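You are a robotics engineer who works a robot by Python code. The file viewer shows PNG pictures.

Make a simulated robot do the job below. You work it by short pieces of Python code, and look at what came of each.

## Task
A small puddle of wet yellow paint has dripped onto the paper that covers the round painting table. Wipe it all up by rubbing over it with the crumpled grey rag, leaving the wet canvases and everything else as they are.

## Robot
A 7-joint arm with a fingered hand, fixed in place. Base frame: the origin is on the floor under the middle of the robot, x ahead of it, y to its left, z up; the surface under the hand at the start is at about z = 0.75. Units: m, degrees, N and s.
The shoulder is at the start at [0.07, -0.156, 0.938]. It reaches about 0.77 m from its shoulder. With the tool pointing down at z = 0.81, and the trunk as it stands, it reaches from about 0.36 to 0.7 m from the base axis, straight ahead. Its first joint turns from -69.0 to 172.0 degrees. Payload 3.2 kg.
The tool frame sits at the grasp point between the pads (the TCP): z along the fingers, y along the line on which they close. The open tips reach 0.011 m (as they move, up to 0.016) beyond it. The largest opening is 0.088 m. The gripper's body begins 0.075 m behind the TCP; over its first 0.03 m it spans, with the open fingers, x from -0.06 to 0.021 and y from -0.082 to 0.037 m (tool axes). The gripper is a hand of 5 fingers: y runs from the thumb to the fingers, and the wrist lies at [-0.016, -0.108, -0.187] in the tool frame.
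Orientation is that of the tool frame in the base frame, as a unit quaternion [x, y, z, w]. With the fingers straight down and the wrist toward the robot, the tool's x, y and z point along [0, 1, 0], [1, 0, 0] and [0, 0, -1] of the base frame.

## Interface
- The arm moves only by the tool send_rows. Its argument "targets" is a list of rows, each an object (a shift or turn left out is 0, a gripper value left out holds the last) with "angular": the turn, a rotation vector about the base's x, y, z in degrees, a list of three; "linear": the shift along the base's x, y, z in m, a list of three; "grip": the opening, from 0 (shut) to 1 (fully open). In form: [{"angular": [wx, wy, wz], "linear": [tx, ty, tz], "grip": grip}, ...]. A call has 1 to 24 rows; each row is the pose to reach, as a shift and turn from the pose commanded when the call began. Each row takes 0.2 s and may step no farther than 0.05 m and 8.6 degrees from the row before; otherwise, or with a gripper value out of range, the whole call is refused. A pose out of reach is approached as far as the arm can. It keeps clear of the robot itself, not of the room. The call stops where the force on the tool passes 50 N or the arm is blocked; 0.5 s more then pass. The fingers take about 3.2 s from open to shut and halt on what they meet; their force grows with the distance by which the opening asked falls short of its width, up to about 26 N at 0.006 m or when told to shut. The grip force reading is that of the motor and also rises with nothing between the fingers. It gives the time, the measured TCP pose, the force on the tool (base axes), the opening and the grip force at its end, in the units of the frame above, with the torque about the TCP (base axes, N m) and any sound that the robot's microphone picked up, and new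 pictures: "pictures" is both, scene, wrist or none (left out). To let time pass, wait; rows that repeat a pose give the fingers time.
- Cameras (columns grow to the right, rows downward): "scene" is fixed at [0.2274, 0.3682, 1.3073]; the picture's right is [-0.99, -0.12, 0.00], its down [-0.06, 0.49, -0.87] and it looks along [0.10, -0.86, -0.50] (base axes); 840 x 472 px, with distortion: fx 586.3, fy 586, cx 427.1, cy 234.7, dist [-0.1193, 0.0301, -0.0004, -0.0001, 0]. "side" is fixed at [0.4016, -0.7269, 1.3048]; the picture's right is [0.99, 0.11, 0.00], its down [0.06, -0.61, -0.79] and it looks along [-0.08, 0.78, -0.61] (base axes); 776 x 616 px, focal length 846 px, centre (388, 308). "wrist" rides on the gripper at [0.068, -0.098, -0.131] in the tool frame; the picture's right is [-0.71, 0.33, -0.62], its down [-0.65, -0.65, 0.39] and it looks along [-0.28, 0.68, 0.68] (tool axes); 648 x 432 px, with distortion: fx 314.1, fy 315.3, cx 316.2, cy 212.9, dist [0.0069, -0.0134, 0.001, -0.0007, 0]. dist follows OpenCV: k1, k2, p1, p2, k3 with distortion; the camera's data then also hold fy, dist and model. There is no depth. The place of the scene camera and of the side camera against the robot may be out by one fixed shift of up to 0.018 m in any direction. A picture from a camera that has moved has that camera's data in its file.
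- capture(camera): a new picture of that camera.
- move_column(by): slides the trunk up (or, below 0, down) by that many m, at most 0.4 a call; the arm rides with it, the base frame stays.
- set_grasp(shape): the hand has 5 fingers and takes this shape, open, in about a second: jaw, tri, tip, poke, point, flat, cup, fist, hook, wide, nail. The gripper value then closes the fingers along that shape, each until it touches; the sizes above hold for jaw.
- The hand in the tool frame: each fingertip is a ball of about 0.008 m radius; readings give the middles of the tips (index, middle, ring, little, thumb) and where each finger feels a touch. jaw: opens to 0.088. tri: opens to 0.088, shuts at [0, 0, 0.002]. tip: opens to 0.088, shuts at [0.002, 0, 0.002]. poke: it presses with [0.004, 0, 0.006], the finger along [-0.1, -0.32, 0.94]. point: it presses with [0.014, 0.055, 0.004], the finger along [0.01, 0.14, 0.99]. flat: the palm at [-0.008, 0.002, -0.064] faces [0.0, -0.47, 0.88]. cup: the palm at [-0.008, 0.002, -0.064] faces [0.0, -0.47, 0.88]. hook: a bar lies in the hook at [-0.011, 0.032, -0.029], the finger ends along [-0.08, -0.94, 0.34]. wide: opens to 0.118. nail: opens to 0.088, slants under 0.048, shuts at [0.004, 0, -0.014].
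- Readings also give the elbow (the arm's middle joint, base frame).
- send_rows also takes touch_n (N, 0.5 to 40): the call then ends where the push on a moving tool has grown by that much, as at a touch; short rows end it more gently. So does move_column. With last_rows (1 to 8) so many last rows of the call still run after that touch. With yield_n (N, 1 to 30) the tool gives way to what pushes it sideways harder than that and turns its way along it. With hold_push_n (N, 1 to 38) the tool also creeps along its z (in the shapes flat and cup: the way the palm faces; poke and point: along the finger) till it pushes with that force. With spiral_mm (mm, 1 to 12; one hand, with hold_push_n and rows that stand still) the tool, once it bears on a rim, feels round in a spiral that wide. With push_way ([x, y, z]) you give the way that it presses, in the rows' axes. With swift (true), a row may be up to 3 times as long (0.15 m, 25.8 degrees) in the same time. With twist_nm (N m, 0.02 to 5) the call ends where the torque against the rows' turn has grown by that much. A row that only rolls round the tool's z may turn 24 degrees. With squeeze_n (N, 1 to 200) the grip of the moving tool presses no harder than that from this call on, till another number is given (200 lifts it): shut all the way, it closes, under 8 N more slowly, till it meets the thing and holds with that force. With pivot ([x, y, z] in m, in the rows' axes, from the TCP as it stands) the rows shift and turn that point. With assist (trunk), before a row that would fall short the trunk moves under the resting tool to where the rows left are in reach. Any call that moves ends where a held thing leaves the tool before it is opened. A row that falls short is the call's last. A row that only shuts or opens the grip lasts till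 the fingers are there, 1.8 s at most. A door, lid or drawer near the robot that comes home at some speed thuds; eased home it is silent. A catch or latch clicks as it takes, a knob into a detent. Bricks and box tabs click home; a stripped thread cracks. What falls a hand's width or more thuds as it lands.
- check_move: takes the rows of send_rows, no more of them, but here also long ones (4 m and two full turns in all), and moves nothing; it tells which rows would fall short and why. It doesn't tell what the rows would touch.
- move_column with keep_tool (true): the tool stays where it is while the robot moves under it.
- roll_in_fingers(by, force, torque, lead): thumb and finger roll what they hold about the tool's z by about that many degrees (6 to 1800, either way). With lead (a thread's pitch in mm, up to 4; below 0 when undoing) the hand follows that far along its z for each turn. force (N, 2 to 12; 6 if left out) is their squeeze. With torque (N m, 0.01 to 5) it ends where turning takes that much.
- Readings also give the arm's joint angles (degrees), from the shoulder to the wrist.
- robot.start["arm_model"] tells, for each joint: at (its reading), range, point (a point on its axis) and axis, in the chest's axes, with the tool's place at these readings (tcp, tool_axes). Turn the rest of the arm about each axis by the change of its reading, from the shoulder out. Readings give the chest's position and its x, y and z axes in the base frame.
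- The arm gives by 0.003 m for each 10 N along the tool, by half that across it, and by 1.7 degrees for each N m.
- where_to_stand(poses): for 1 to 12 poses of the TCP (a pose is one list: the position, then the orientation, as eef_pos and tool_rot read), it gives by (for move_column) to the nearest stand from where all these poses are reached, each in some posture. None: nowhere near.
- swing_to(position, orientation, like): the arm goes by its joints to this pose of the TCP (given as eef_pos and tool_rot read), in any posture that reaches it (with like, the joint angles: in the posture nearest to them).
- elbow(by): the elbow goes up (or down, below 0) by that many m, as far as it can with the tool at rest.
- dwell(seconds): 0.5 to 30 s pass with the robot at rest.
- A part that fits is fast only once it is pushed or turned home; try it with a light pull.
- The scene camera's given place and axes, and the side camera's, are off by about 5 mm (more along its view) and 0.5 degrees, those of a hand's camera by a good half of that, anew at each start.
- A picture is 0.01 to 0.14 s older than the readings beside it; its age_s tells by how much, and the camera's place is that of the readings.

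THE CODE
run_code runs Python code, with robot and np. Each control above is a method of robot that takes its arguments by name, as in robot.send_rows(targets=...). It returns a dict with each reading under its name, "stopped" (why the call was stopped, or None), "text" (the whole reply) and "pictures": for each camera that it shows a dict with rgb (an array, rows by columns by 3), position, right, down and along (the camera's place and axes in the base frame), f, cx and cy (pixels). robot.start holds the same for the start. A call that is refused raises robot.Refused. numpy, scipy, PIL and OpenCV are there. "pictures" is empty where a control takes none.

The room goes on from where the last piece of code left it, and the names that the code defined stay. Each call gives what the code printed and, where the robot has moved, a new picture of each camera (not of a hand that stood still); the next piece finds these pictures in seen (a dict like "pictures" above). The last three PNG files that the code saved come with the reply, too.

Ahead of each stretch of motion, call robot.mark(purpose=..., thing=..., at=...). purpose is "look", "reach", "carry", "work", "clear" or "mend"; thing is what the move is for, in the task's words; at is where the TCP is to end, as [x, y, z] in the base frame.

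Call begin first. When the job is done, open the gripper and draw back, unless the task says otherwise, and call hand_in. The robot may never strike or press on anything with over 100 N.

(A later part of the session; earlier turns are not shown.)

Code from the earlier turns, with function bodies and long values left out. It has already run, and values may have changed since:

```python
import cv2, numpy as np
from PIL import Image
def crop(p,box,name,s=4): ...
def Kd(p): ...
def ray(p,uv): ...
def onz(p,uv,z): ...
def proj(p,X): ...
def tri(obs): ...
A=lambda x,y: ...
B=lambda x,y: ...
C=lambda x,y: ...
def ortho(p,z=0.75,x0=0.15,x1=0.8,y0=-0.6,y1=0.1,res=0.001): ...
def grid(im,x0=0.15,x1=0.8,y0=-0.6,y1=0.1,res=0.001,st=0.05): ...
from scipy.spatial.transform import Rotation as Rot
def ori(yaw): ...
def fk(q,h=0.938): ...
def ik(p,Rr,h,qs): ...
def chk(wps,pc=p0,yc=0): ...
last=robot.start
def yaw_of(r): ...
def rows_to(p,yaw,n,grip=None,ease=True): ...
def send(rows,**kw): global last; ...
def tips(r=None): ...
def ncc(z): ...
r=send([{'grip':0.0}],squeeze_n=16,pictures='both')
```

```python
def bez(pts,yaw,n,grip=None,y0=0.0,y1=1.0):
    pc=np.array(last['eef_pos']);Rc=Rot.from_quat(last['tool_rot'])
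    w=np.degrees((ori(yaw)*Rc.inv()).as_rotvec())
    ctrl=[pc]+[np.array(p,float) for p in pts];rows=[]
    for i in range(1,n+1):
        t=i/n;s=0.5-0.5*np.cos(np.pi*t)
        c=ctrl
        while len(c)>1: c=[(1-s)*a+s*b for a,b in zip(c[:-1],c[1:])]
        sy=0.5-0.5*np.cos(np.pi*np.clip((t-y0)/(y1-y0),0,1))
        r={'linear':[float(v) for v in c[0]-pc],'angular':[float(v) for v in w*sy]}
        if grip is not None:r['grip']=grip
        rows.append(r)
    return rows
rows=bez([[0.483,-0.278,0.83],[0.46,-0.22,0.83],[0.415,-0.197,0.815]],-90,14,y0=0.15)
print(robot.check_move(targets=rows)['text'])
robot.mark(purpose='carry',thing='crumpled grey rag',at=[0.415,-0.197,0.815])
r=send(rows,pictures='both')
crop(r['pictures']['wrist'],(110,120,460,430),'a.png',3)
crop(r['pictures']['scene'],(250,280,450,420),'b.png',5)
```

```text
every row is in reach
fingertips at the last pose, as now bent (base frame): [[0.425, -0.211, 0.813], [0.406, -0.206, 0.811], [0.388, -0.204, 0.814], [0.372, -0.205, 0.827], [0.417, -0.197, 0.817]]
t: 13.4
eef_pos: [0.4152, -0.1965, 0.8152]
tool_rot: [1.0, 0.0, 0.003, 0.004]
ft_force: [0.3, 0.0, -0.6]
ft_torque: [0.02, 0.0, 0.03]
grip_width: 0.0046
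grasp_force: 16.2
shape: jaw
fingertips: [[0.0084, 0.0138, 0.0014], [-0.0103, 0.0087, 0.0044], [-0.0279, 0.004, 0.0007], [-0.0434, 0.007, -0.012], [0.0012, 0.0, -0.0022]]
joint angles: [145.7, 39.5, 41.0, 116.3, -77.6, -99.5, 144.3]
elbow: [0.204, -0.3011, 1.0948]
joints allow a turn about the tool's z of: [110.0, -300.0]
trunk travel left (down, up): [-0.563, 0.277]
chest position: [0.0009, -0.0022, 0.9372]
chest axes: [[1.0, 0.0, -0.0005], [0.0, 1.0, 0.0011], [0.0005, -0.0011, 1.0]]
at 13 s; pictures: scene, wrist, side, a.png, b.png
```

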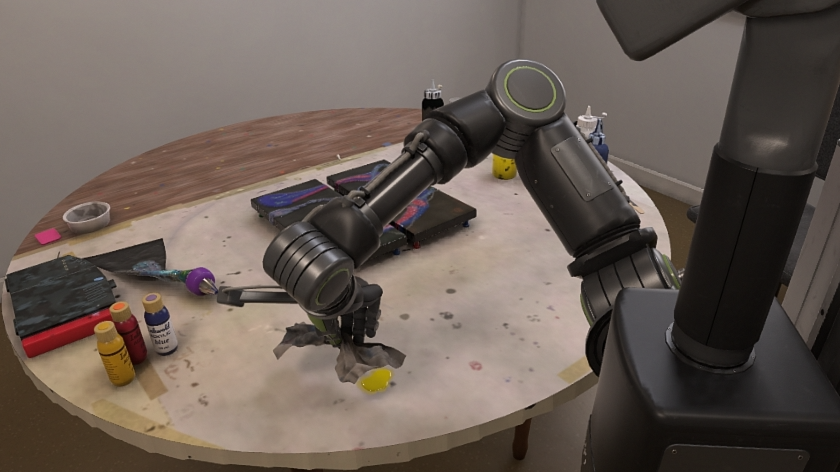

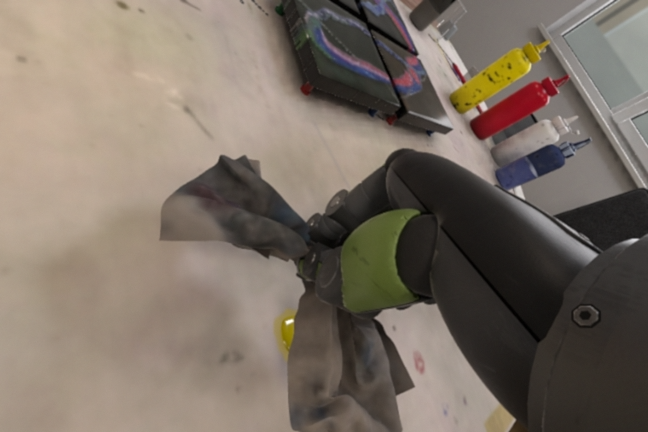

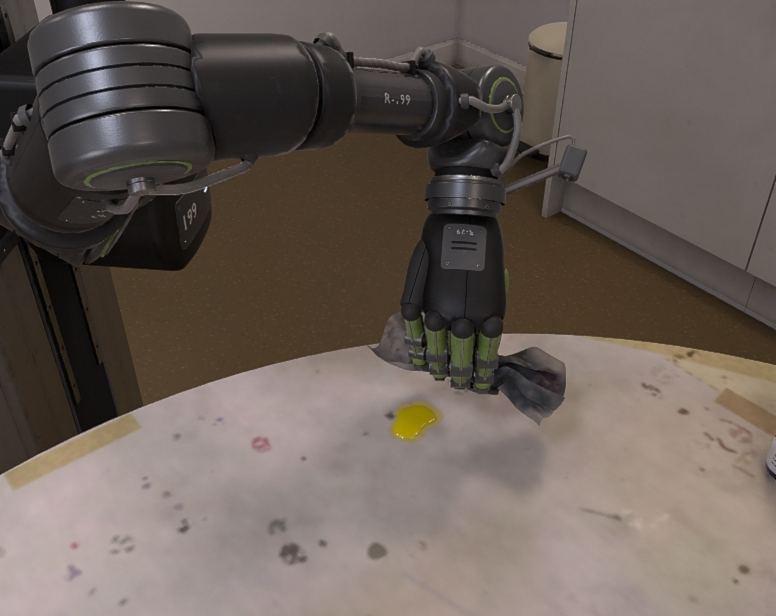

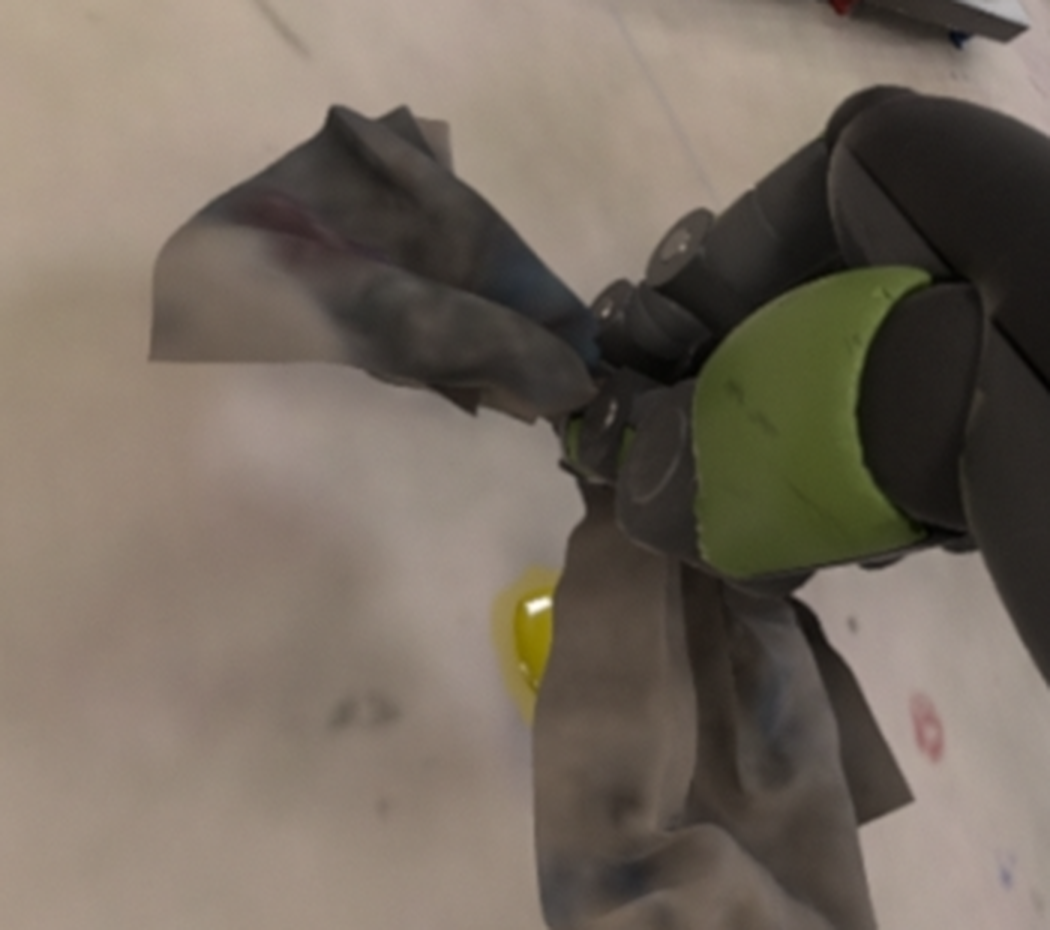

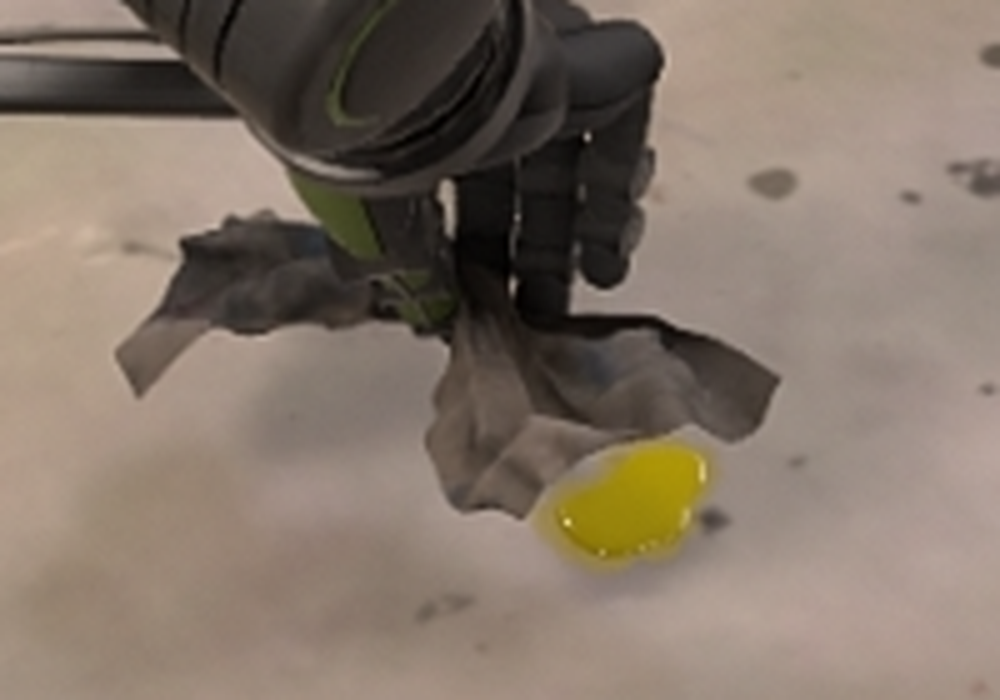

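```python
S3=dict(seen)
def fix(S):
    a=dict(S['scene']);a['position']=a['position']+np.array([0.003,0,0])
    b=dict(S['side']);b['position']=b['position']+np.array([0.0,-0.0145,0])
    return a,b,S.get('wrist')
a,b,c=fix(S3)
A=lambda x,y:(250+x/5-.5,280+y/5-.5)
C=lambda x,y:(110+x/3-.5,120+y/3-.5)
pc=np.array(last['eef_pos'])
for n,obs in {'w1 corner':[(a,A(780,378)),(c,C(912,800)),(b,(368,346))],'w2 corner near':[(a,A(138,398)),(c,C(150,360))],'w2 corner far':[(c,C(447,122)),(b,(540,423))],'w1 blue':[(a,A(597,368)),(c,C(770,715))],'w1 fold':[(a,A(535,417)),(c,C(690,828))],'w1 left':[(a,A(455,505)),(c,C(545,890))]}.items():
    X,e=tri(obs);print(n,X-pc,e)
crop(b,(350,290,590,450),'a.png',5)
kw=dict(x0=0.3,x1=0.54,y0=-0.3,y1=-0.06,res=0.0005)
Image.fromarray(np.hstack([grid(ortho(p,z=0.812,**kw),st=0.02,**kw) for p in (a,c)])).save('b.png')
```

```text
w1 corner [-0.0912  0.0192  0.0022] [0.0012, 0.0017, 0.0014]
w2 corner near [ 0.0713  0.032  -0.0123] [0.0001, 0.0001]
w2 corner far [ 0.0596 -0.0457 -0.0101] [0.001, 0.001]
w1 blue [-0.0472  0.0243  0.0044] [0.0002, 0.0002]
w1 fold [-0.036   0.0478  0.0063] [0.0018, 0.0018]
w1 left [-0.0206  0.0647 -0.0058] [0.0005, 0.0005]
at 13 s; pictures: a.png, b.png
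```

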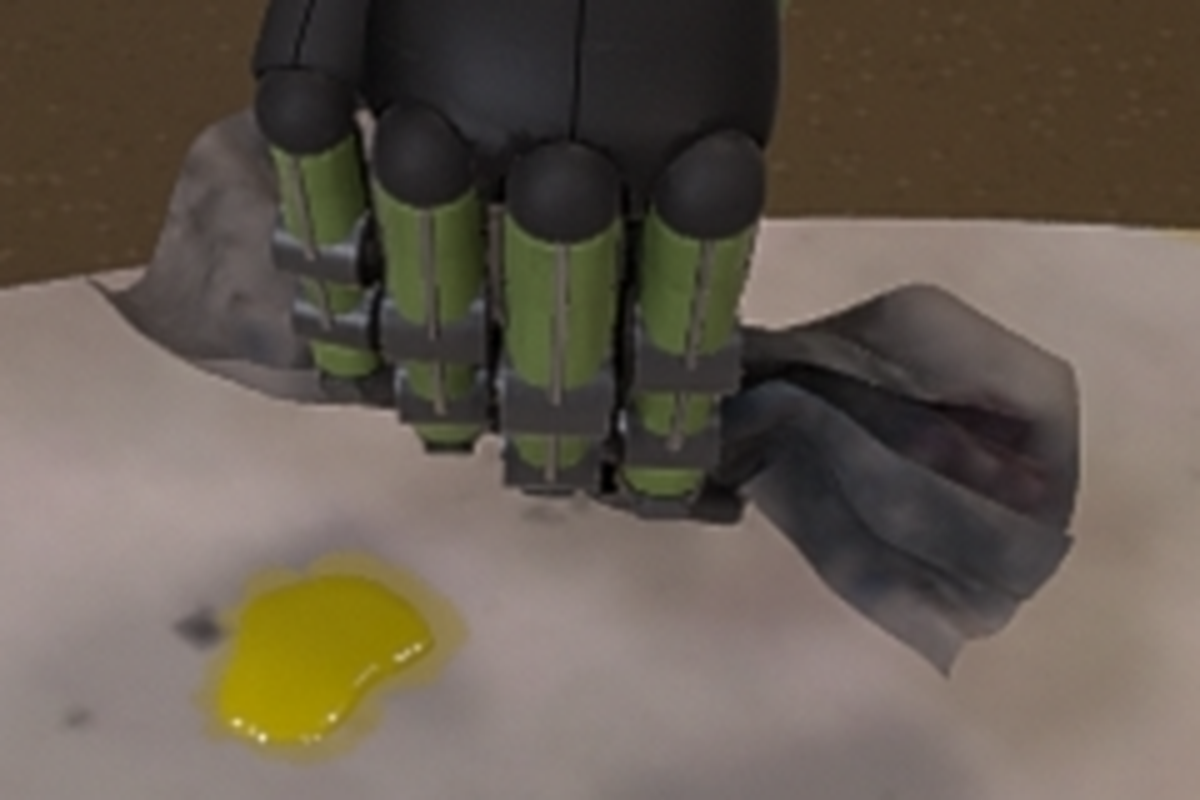

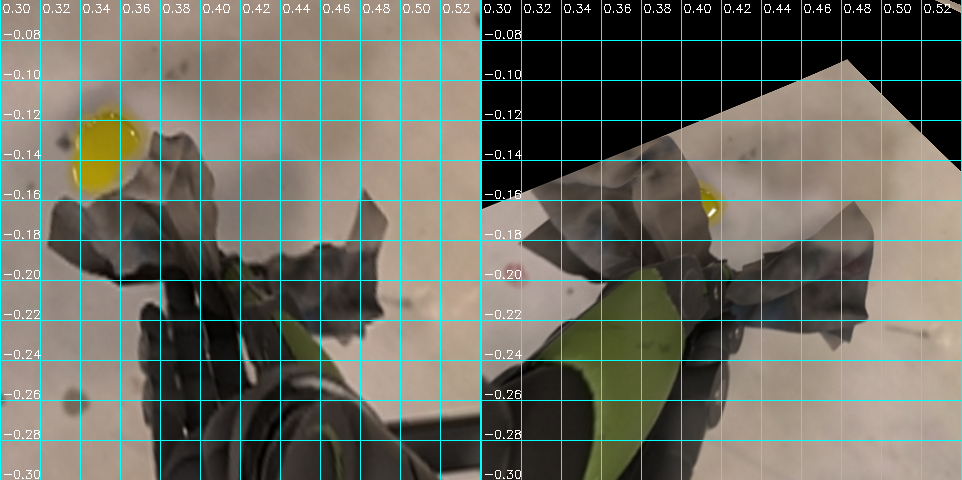

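```python
def ori2(yaw,ax,ay): return Rot.from_rotvec(np.radians([ax,ay,0]))*ori(yaw)
def rows_R(p,R,n,grip=None):
    pc=np.array(last['eef_pos']);Rc=Rot.from_quat(last['tool_rot'])
    d=np.array(p)-pc; w=np.degrees((R*Rc.inv()).as_rotvec())
    rows=[]
    for i in range(1,n+1):
        s=0.5-0.5*np.cos(np.pi*i/n)
        r={'linear':[float(v) for v in d*s],'angular':[float(v) for v in w*s]}
        if grip is not None:r['grip']=grip
        rows.append(r)
    return rows
for ax,ay in ((-15,-8),(-20,-10)):
    Rw=ori2(-90,ax,ay)
    rows=[rows_R(p,Rw,1)[0] for p in ([0.42,-0.235,0.775],[0.42,-0.235,0.76],[0.36,-0.235,0.76],[0.44,-0.235,0.76],[0.33,-0.2,0.76])]
    print(robot.check_move(targets=rows)['text'])
    print(Rw.apply(np.array(last['fingertips'])))
    for p in ([0.36,-0.235,0.76],[0.44,-0.235,0.76]):
        q,e,pts=ik(np.array(p),Rw,0.938,np.array(last['joint angles']));print(np.round(q),e,pts[3],pts[5],pts[6])
```

```text
every row is in reach
fingertips at the last pose, as now bent (base frame): [[0.339, -0.215, 0.763], [0.321, -0.211, 0.757], [0.303, -0.205, 0.756], [0.285, -0.205, 0.767], [0.331, -0.2, 0.762]]
[[ 0.0083 -0.0135  0.0034]
 [-0.0098 -0.0097 -0.0034]
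 [-0.0276 -0.0046 -0.0035]
 [-0.0448 -0.0045  0.0073]
 [ 0.0009  0.0006  0.0023]]
[148.  33.  27. 136. -89. -94. 168.] 2.511487839189741e-06 [ 0.2048 -0.2788  1.1102] [ 0.3202 -0.083   0.9087] [ 0.3257 -0.1263  0.8752]
[139.  28.  30. 117. -90. -92. 158.] 2.4799114930252003e-06 [ 0.2366 -0.2586  1.0949] [ 0.4002 -0.083   0.9087] [ 0.4057 -0.1263  0.8752]
every row is in reach
fingertips at the last pose, as now bent (base frame): [[0.338, -0.215, 0.764], [0.321, -0.211, 0.758], [0.303, -0.206, 0.756], [0.285, -0.205, 0.766], [0.331, -0.2, 0.762]]
[[ 0.0081 -0.0132  0.0048]
 [-0.0097 -0.01   -0.0029]
 [-0.0275 -0.0048 -0.004 ]
 [-0.045  -0.0038  0.0061]
 [ 0.0008  0.0008  0.0022]]
[ 132.   43.   40.  136. -100. -112.  172.] 1.1484890272556788e-06 [ 0.2275 -0.3134  1.0534] [ 0.3155 -0.0707  0.8934] [ 0.322  -0.1167  0.864 ]
[137.  24.  30. 117. -91. -94. 162.] 3.0431440099793797e-06 [ 0.246  -0.2431  1.094 ] [ 0.3955 -0.0707  0.8934] [ 0.402  -0.1167  0.864 ]
at 13 s; pictures: scene, wrist, side
```

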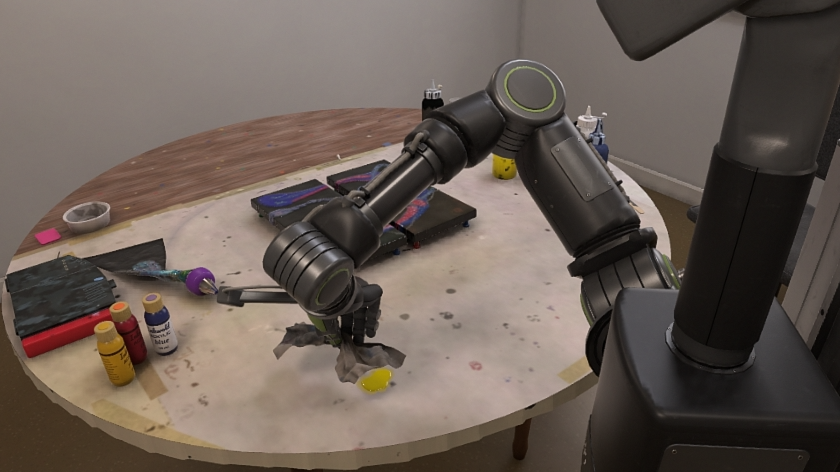

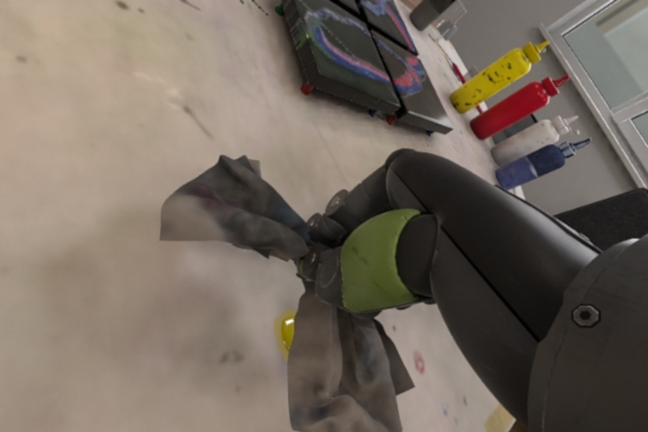

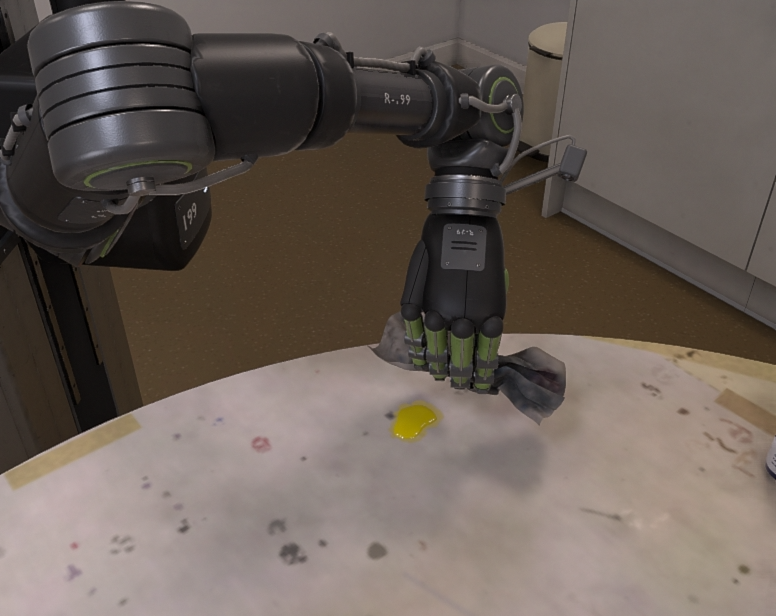

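```python
Rw=ori2(-90,-15,-8)
robot.mark(purpose='work',thing='puddle of wet yellow paint',at=[0.40,-0.232,0.762])
send(rows_R([0.40,-0.232,0.778],Rw,6))
r=send([{'linear':[0,0,-0.003*i]} for i in range(1,8)],touch_n=2,pictures='both')
print(tips())
crop(r['pictures']['wrist'],(110,120,460,430),'a.png',3)
crop(r['pictures']['scene'],(270,300,470,440),'b.png',5)
```

```text
t: 15.0
eef_pos: [0.4018, -0.2334, 0.7779]
tool_rot: [0.989, -0.002, 0.064, 0.131]
ft_force: [-0.9, -0.4, -0.5]
ft_torque: [0.01, 0.01, 0.01]
grip_width: 0.0046
grasp_force: 16.0
shape: jaw
fingertips: [[0.0084, 0.0138, 0.0014], [-0.0103, 0.0087, 0.0044], [-0.0279, 0.004, 0.0007], [-0.0434, 0.007, -0.012], [0.0012, 0.0, -0.0022]]
joint angles: [144.3, 34.3, 32.4, 126.2, -89.6, -98.3, 160.0]
elbow: [0.2136, -0.282, 1.0975]
joints allow a turn about the tool's z of: [20.0, -40.0]
trunk travel left (down, up): [-0.563, 0.277]
chest position: [0.001, -0.0021, 0.9372]
chest axes: [[1.0, 0.0, -0.0006], [0.0, 1.0, 0.001], [0.0006, -0.001, 1.0]]
t: 17.3
eef_pos: [0.4009, -0.2323, 0.763]
tool_rot: [0.989, -0.001, 0.064, 0.13]
ft_force: [0.5, 0.5, 0.0]
ft_torque: [-0.02, 0.01, 0.02]
grip_width: 0.0046
grasp_force: 15.9
shape: jaw
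fingertips: [[0.0084, 0.0138, 0.0014], [-0.0103, 0.0087, 0.0044], [-0.0279, 0.004, 0.0007], [-0.0434, 0.007, -0.012], [0.0012, 0.0, -0.0022]]
joint angles: [141.3, 33.8, 32.1, 126.0, -91.0, -97.2, 162.2]
elbow: [0.2258, -0.28, 1.09]
joints allow a turn about the tool's z of: [80.0, -40.0]
trunk travel left (down, up): [-0.563, 0.277]
chest position: [0.0008, -0.0021, 0.9373]
chest axes: [[1.0, 0.0, -0.0004], [0.0, 1.0, 0.0011], [0.0004, -0.0011, 1.0]]
stopped in row 7: the force on the tool changed by as much as was asked; the commanded pose now lies on the row's line, as far along as the tool got
[[ 0.4092 -0.2459  0.7663]
 [ 0.3911 -0.242   0.7597]
 [ 0.3732 -0.2368  0.7598]
 [ 0.3562 -0.2366  0.7708]
 [ 0.4018 -0.2317  0.7653]]
at 18 s; pictures: scene, wrist, side, a.png, b.png
```

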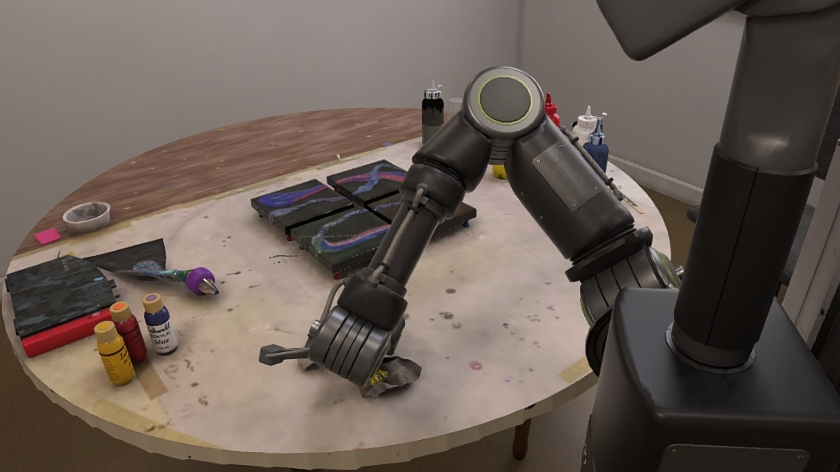

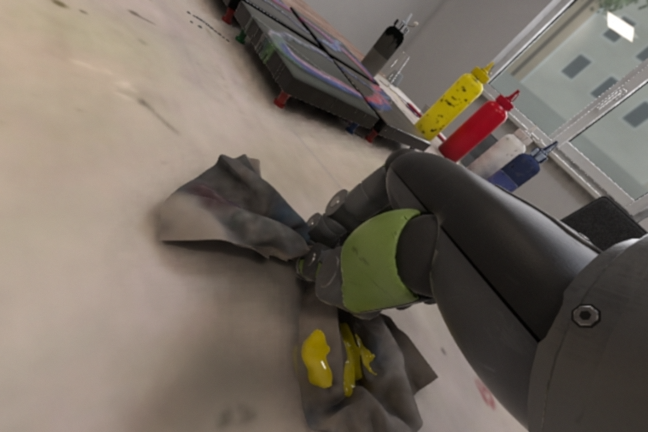

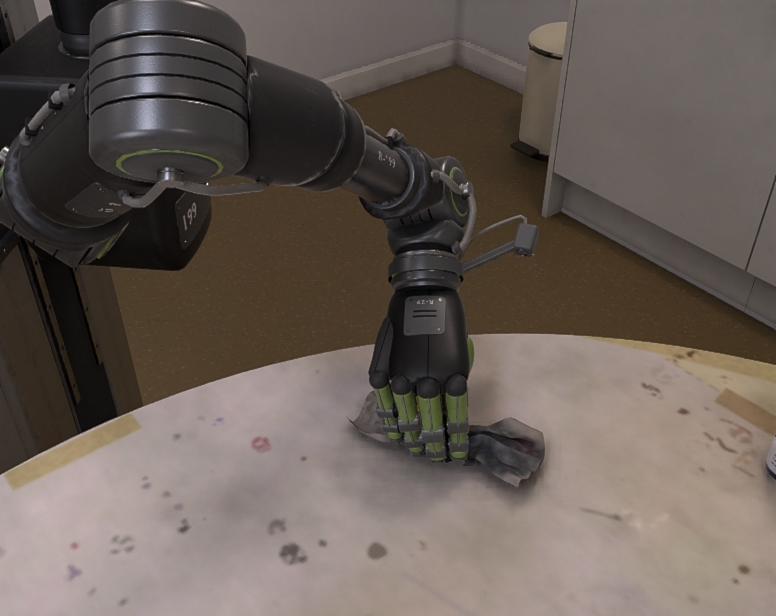

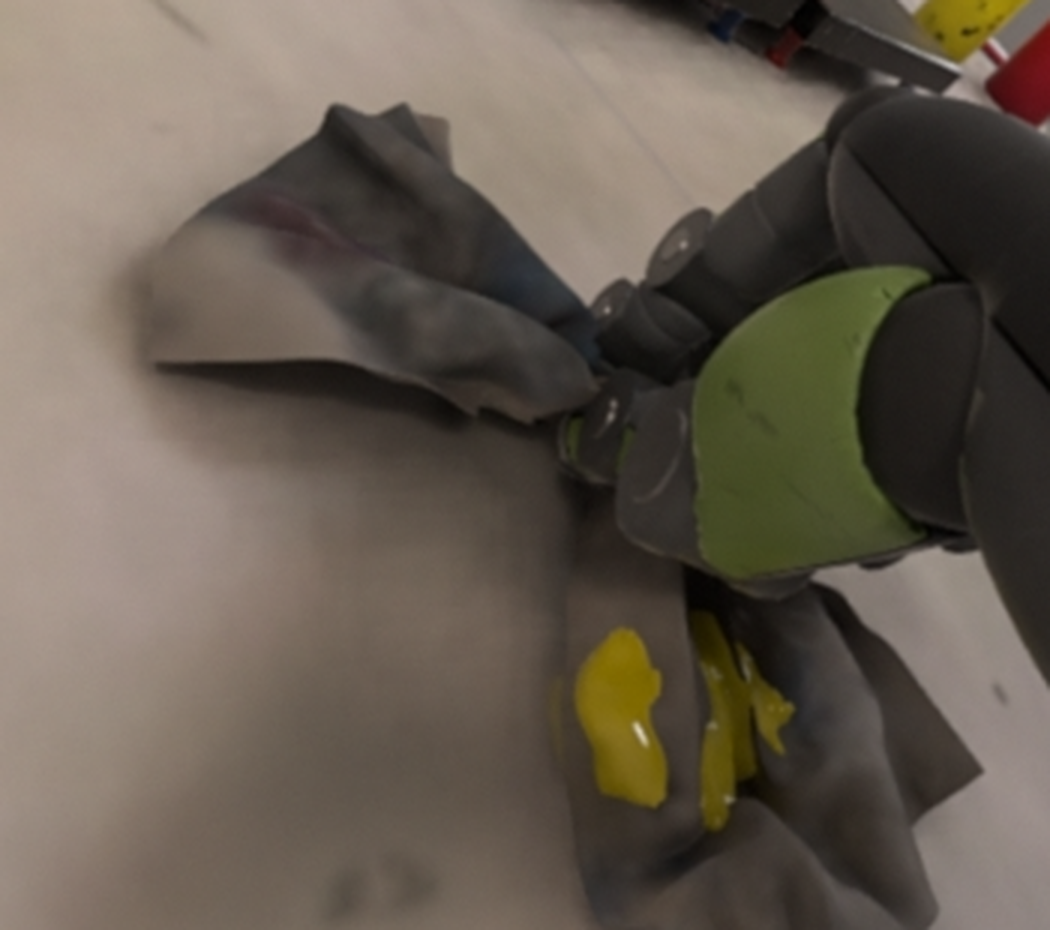

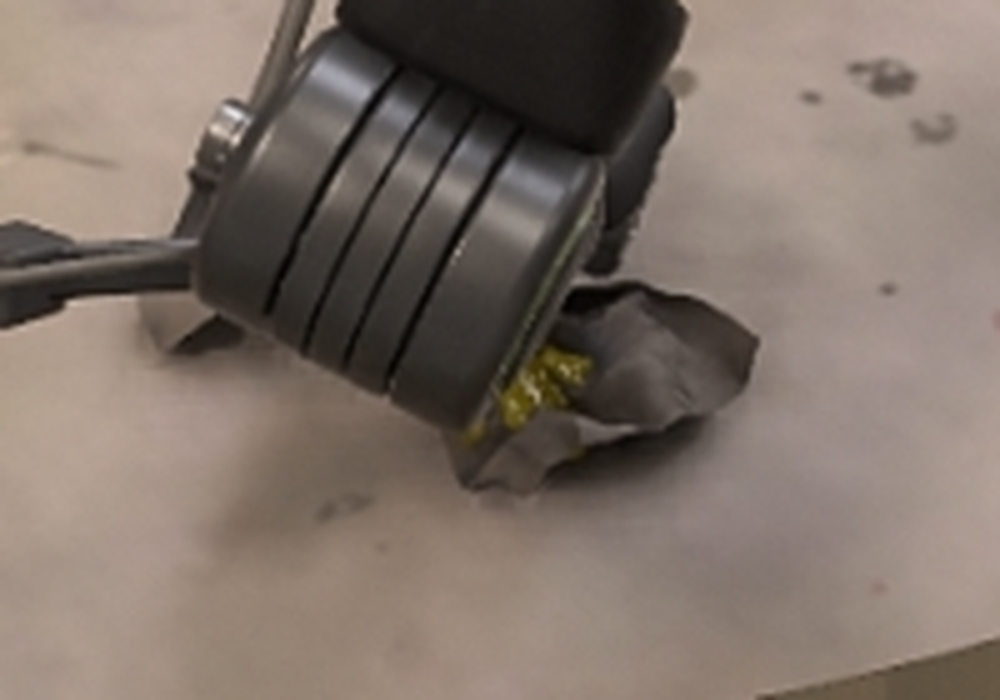

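```python
rows=[]
for i in range(1,25):
    th=2*np.pi*i/10.667   # two and a quarter ovals, ending on the far side
    k=min(1,i/3)
    rows.append({'linear':[float(0.03*np.sin(th)),float(0.011*k*np.cos(th)),0]})
robot.mark(purpose='work',thing='puddle of wet yellow paint',at=[0.431,-0.232,0.762])
r=send(rows,hold_push_n=2.5,push_way=[0,0,-1],pictures='both')
print(tips())
crop(r['pictures']['wrist'],(110,120,510,430),'a.png',3)
crop(r['pictures']['scene'],(270,300,470,440),'b.png',5)
```

```text
t: 22.8
eef_pos: [0.4301, -0.2337, 0.7634]
tool_rot: [0.989, -0.003, 0.068, 0.13]
ft_force: [-0.8, 1.8, 2.9]
ft_torque: [-0.03, 0.01, -0.01]
grip_width: 0.0007
grasp_force: 15.8
shape: jaw
fingertips: [[0.0087, 0.013, 0.0015], [-0.0094, 0.0079, 0.005], [-0.0268, 0.0031, 0.0008], [-0.0444, 0.0053, -0.0126], [0.0007, -0.0008, 0.0001]]
touch: [-, [-0.0152, 0.0088, 0.0139], -, -, -]
joint angles: [141.3, 27.1, 29.2, 118.9, -88.2, -91.6, 158.6]
elbow: [0.2304, -0.2574, 1.1017]
joints allow a turn about the tool's z of: [90.0, -70.0]
trunk travel left (down, up): [-0.563, 0.277]
chest position: [0.0007, -0.0019, 0.9374]
chest axes: [[1.0, 0.0001, -0.0003], [-0.0001, 1.0, 0.0008], [0.0003, -0.0008, 1.0]]
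[[ 0.4386 -0.2465  0.7665]
 [ 0.4213 -0.2427  0.7594]
 [ 0.4036 -0.2372  0.7598]
 [ 0.3843 -0.2361  0.7708]
 [ 0.4308 -0.2329  0.7632]]
at 23 s; pictures: scene, wrist, side, a.png, b.png
```

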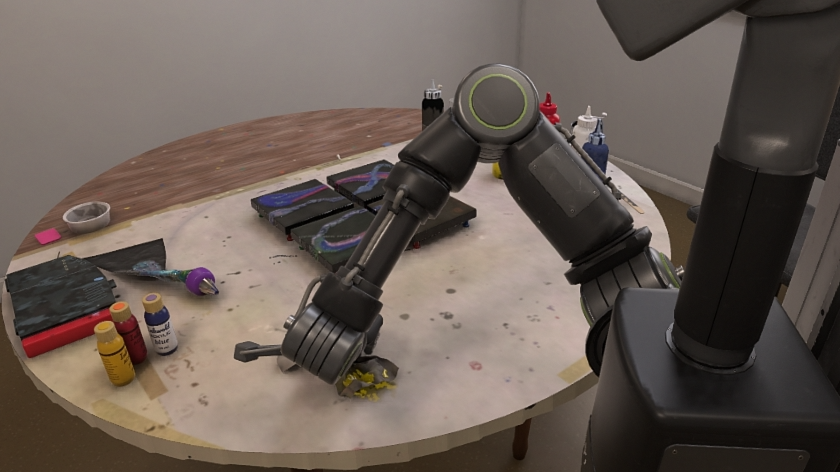

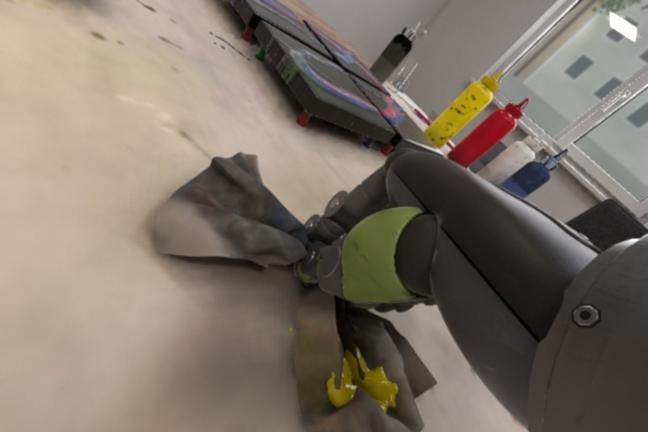

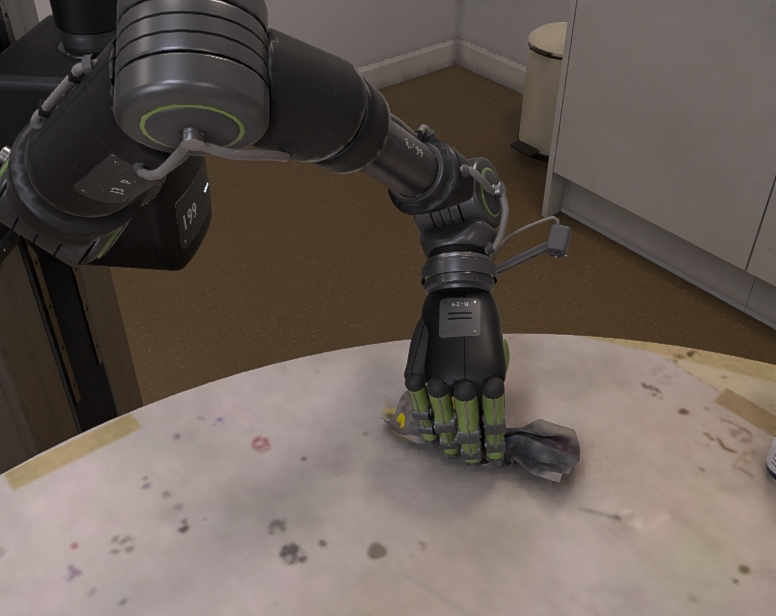

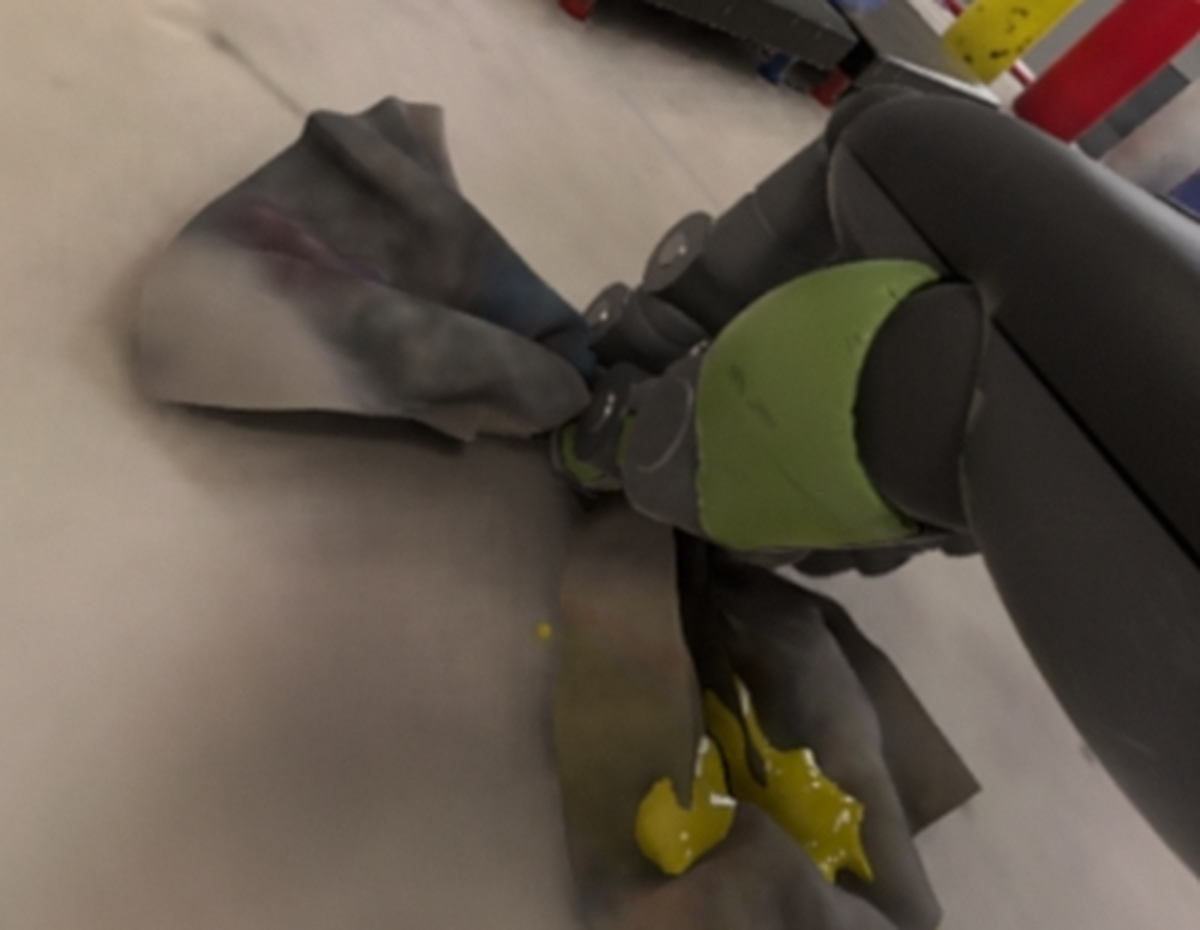

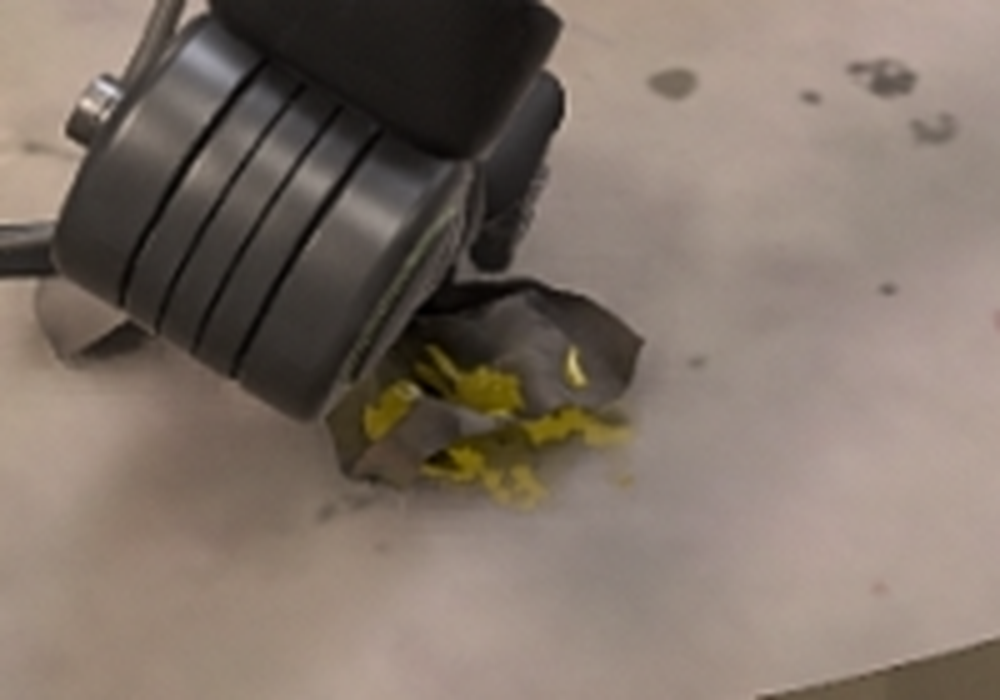

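```python
def avg(cam,n=4):
    ps=[robot.capture(camera=cam) for _ in range(n)]
    ps=[p['pictures'][cam] if 'pictures' in p else p for p in ps]
    p=dict(ps[0]);p['rgb']=np.mean([np.asarray(q['rgb'],float) for q in ps],0).round().astype(np.uint8);return p
KW=dict(x0=0.28,x1=0.52,y0=-0.30,y1=-0.10,res=0.0004)
def show(name='a.png',kw=KW):
    S={k:avg(k) for k in ('scene','side','wrist')}
    a,b,c=fix(S)
    ims=[grid(ortho(p,z=0.75,**kw),st=0.04,**kw) for p in (a,b,c)]
    Image.fromarray(np.hstack(ims)).save(name);return S
S4=show()
```

```text
at 25 s; pictures: a.png
```

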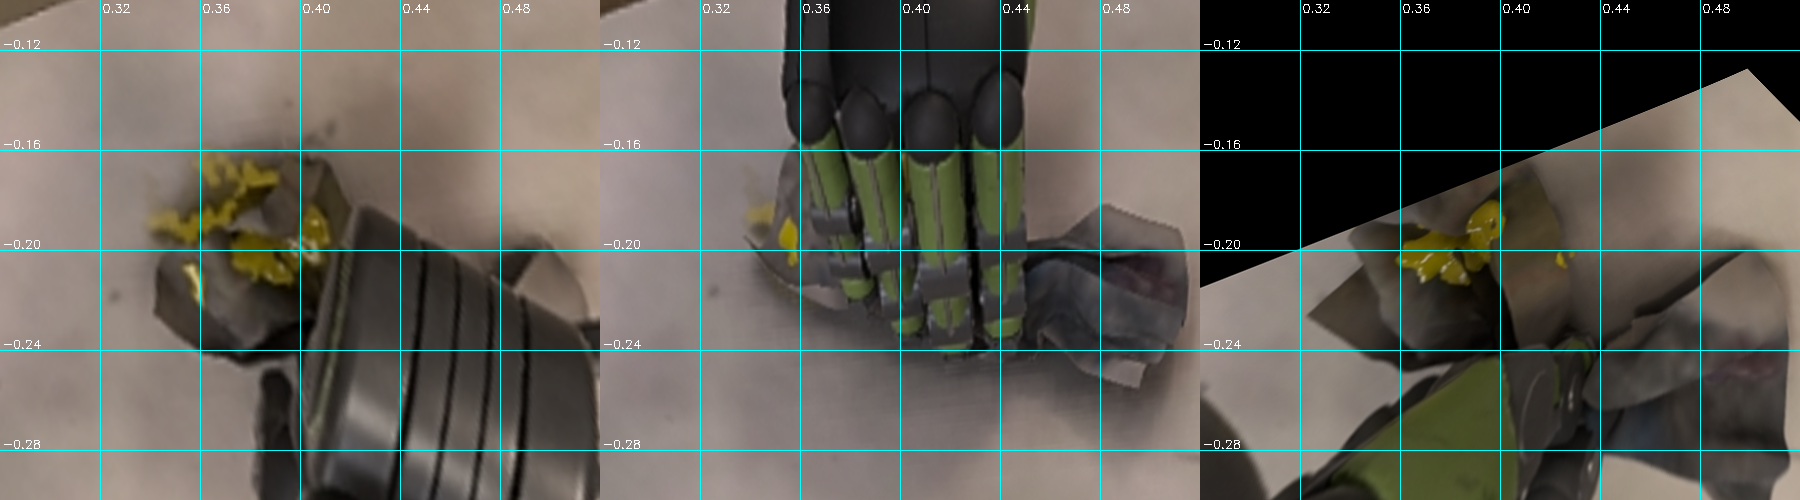

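```python
robot.mark(purpose='look',thing='puddle of wet yellow paint',at=[0.43,-0.2,0.82])
r=send(bez([[0.43,-0.2337,0.80],[0.43,-0.2,0.82]],-90,5) if False else rows_R([0.43,-0.205,0.82],Rw,5))
S5=show()
crop(S5['side'],(330,320,590,480),'b.png',5)
crop(S5['wrist'],(110,120,510,430),'c.png',3)
```

```text
t: 26.6
eef_pos: [0.431, -0.2031, 0.8184]
tool_rot: [0.989, 0.003, 0.068, 0.128]
ft_force: [-1.5, -0.1, 0.0]
ft_torque: [0.02, 0.01, 0.01]
grip_width: 0.0
grasp_force: 7.1
shape: jaw
fingertips: [[0.009, 0.011, 0.0023], [-0.0094, 0.0079, 0.005], [-0.0268, 0.0031, 0.0008], [-0.0444, 0.0053, -0.0126], [0.0005, -0.0021, 0.0017]]
joint angles: [146.8, 25.7, 35.7, 117.0, -81.4, -97.9, 153.6]
elbow: [0.2166, -0.2471, 1.1165]
joints allow a turn about the tool's z of: [80.0, -310.0]
trunk travel left (down, up): [-0.563, 0.277]
chest position: [0.0009, -0.002, 0.9368]
chest axes: [[1.0, 0.0, -0.0005], [0.0, 1.0, 0.001], [0.0005, -0.001, 1.0]]
at 28 s; pictures: scene, wrist, side, a.png, b.png, c.png
```

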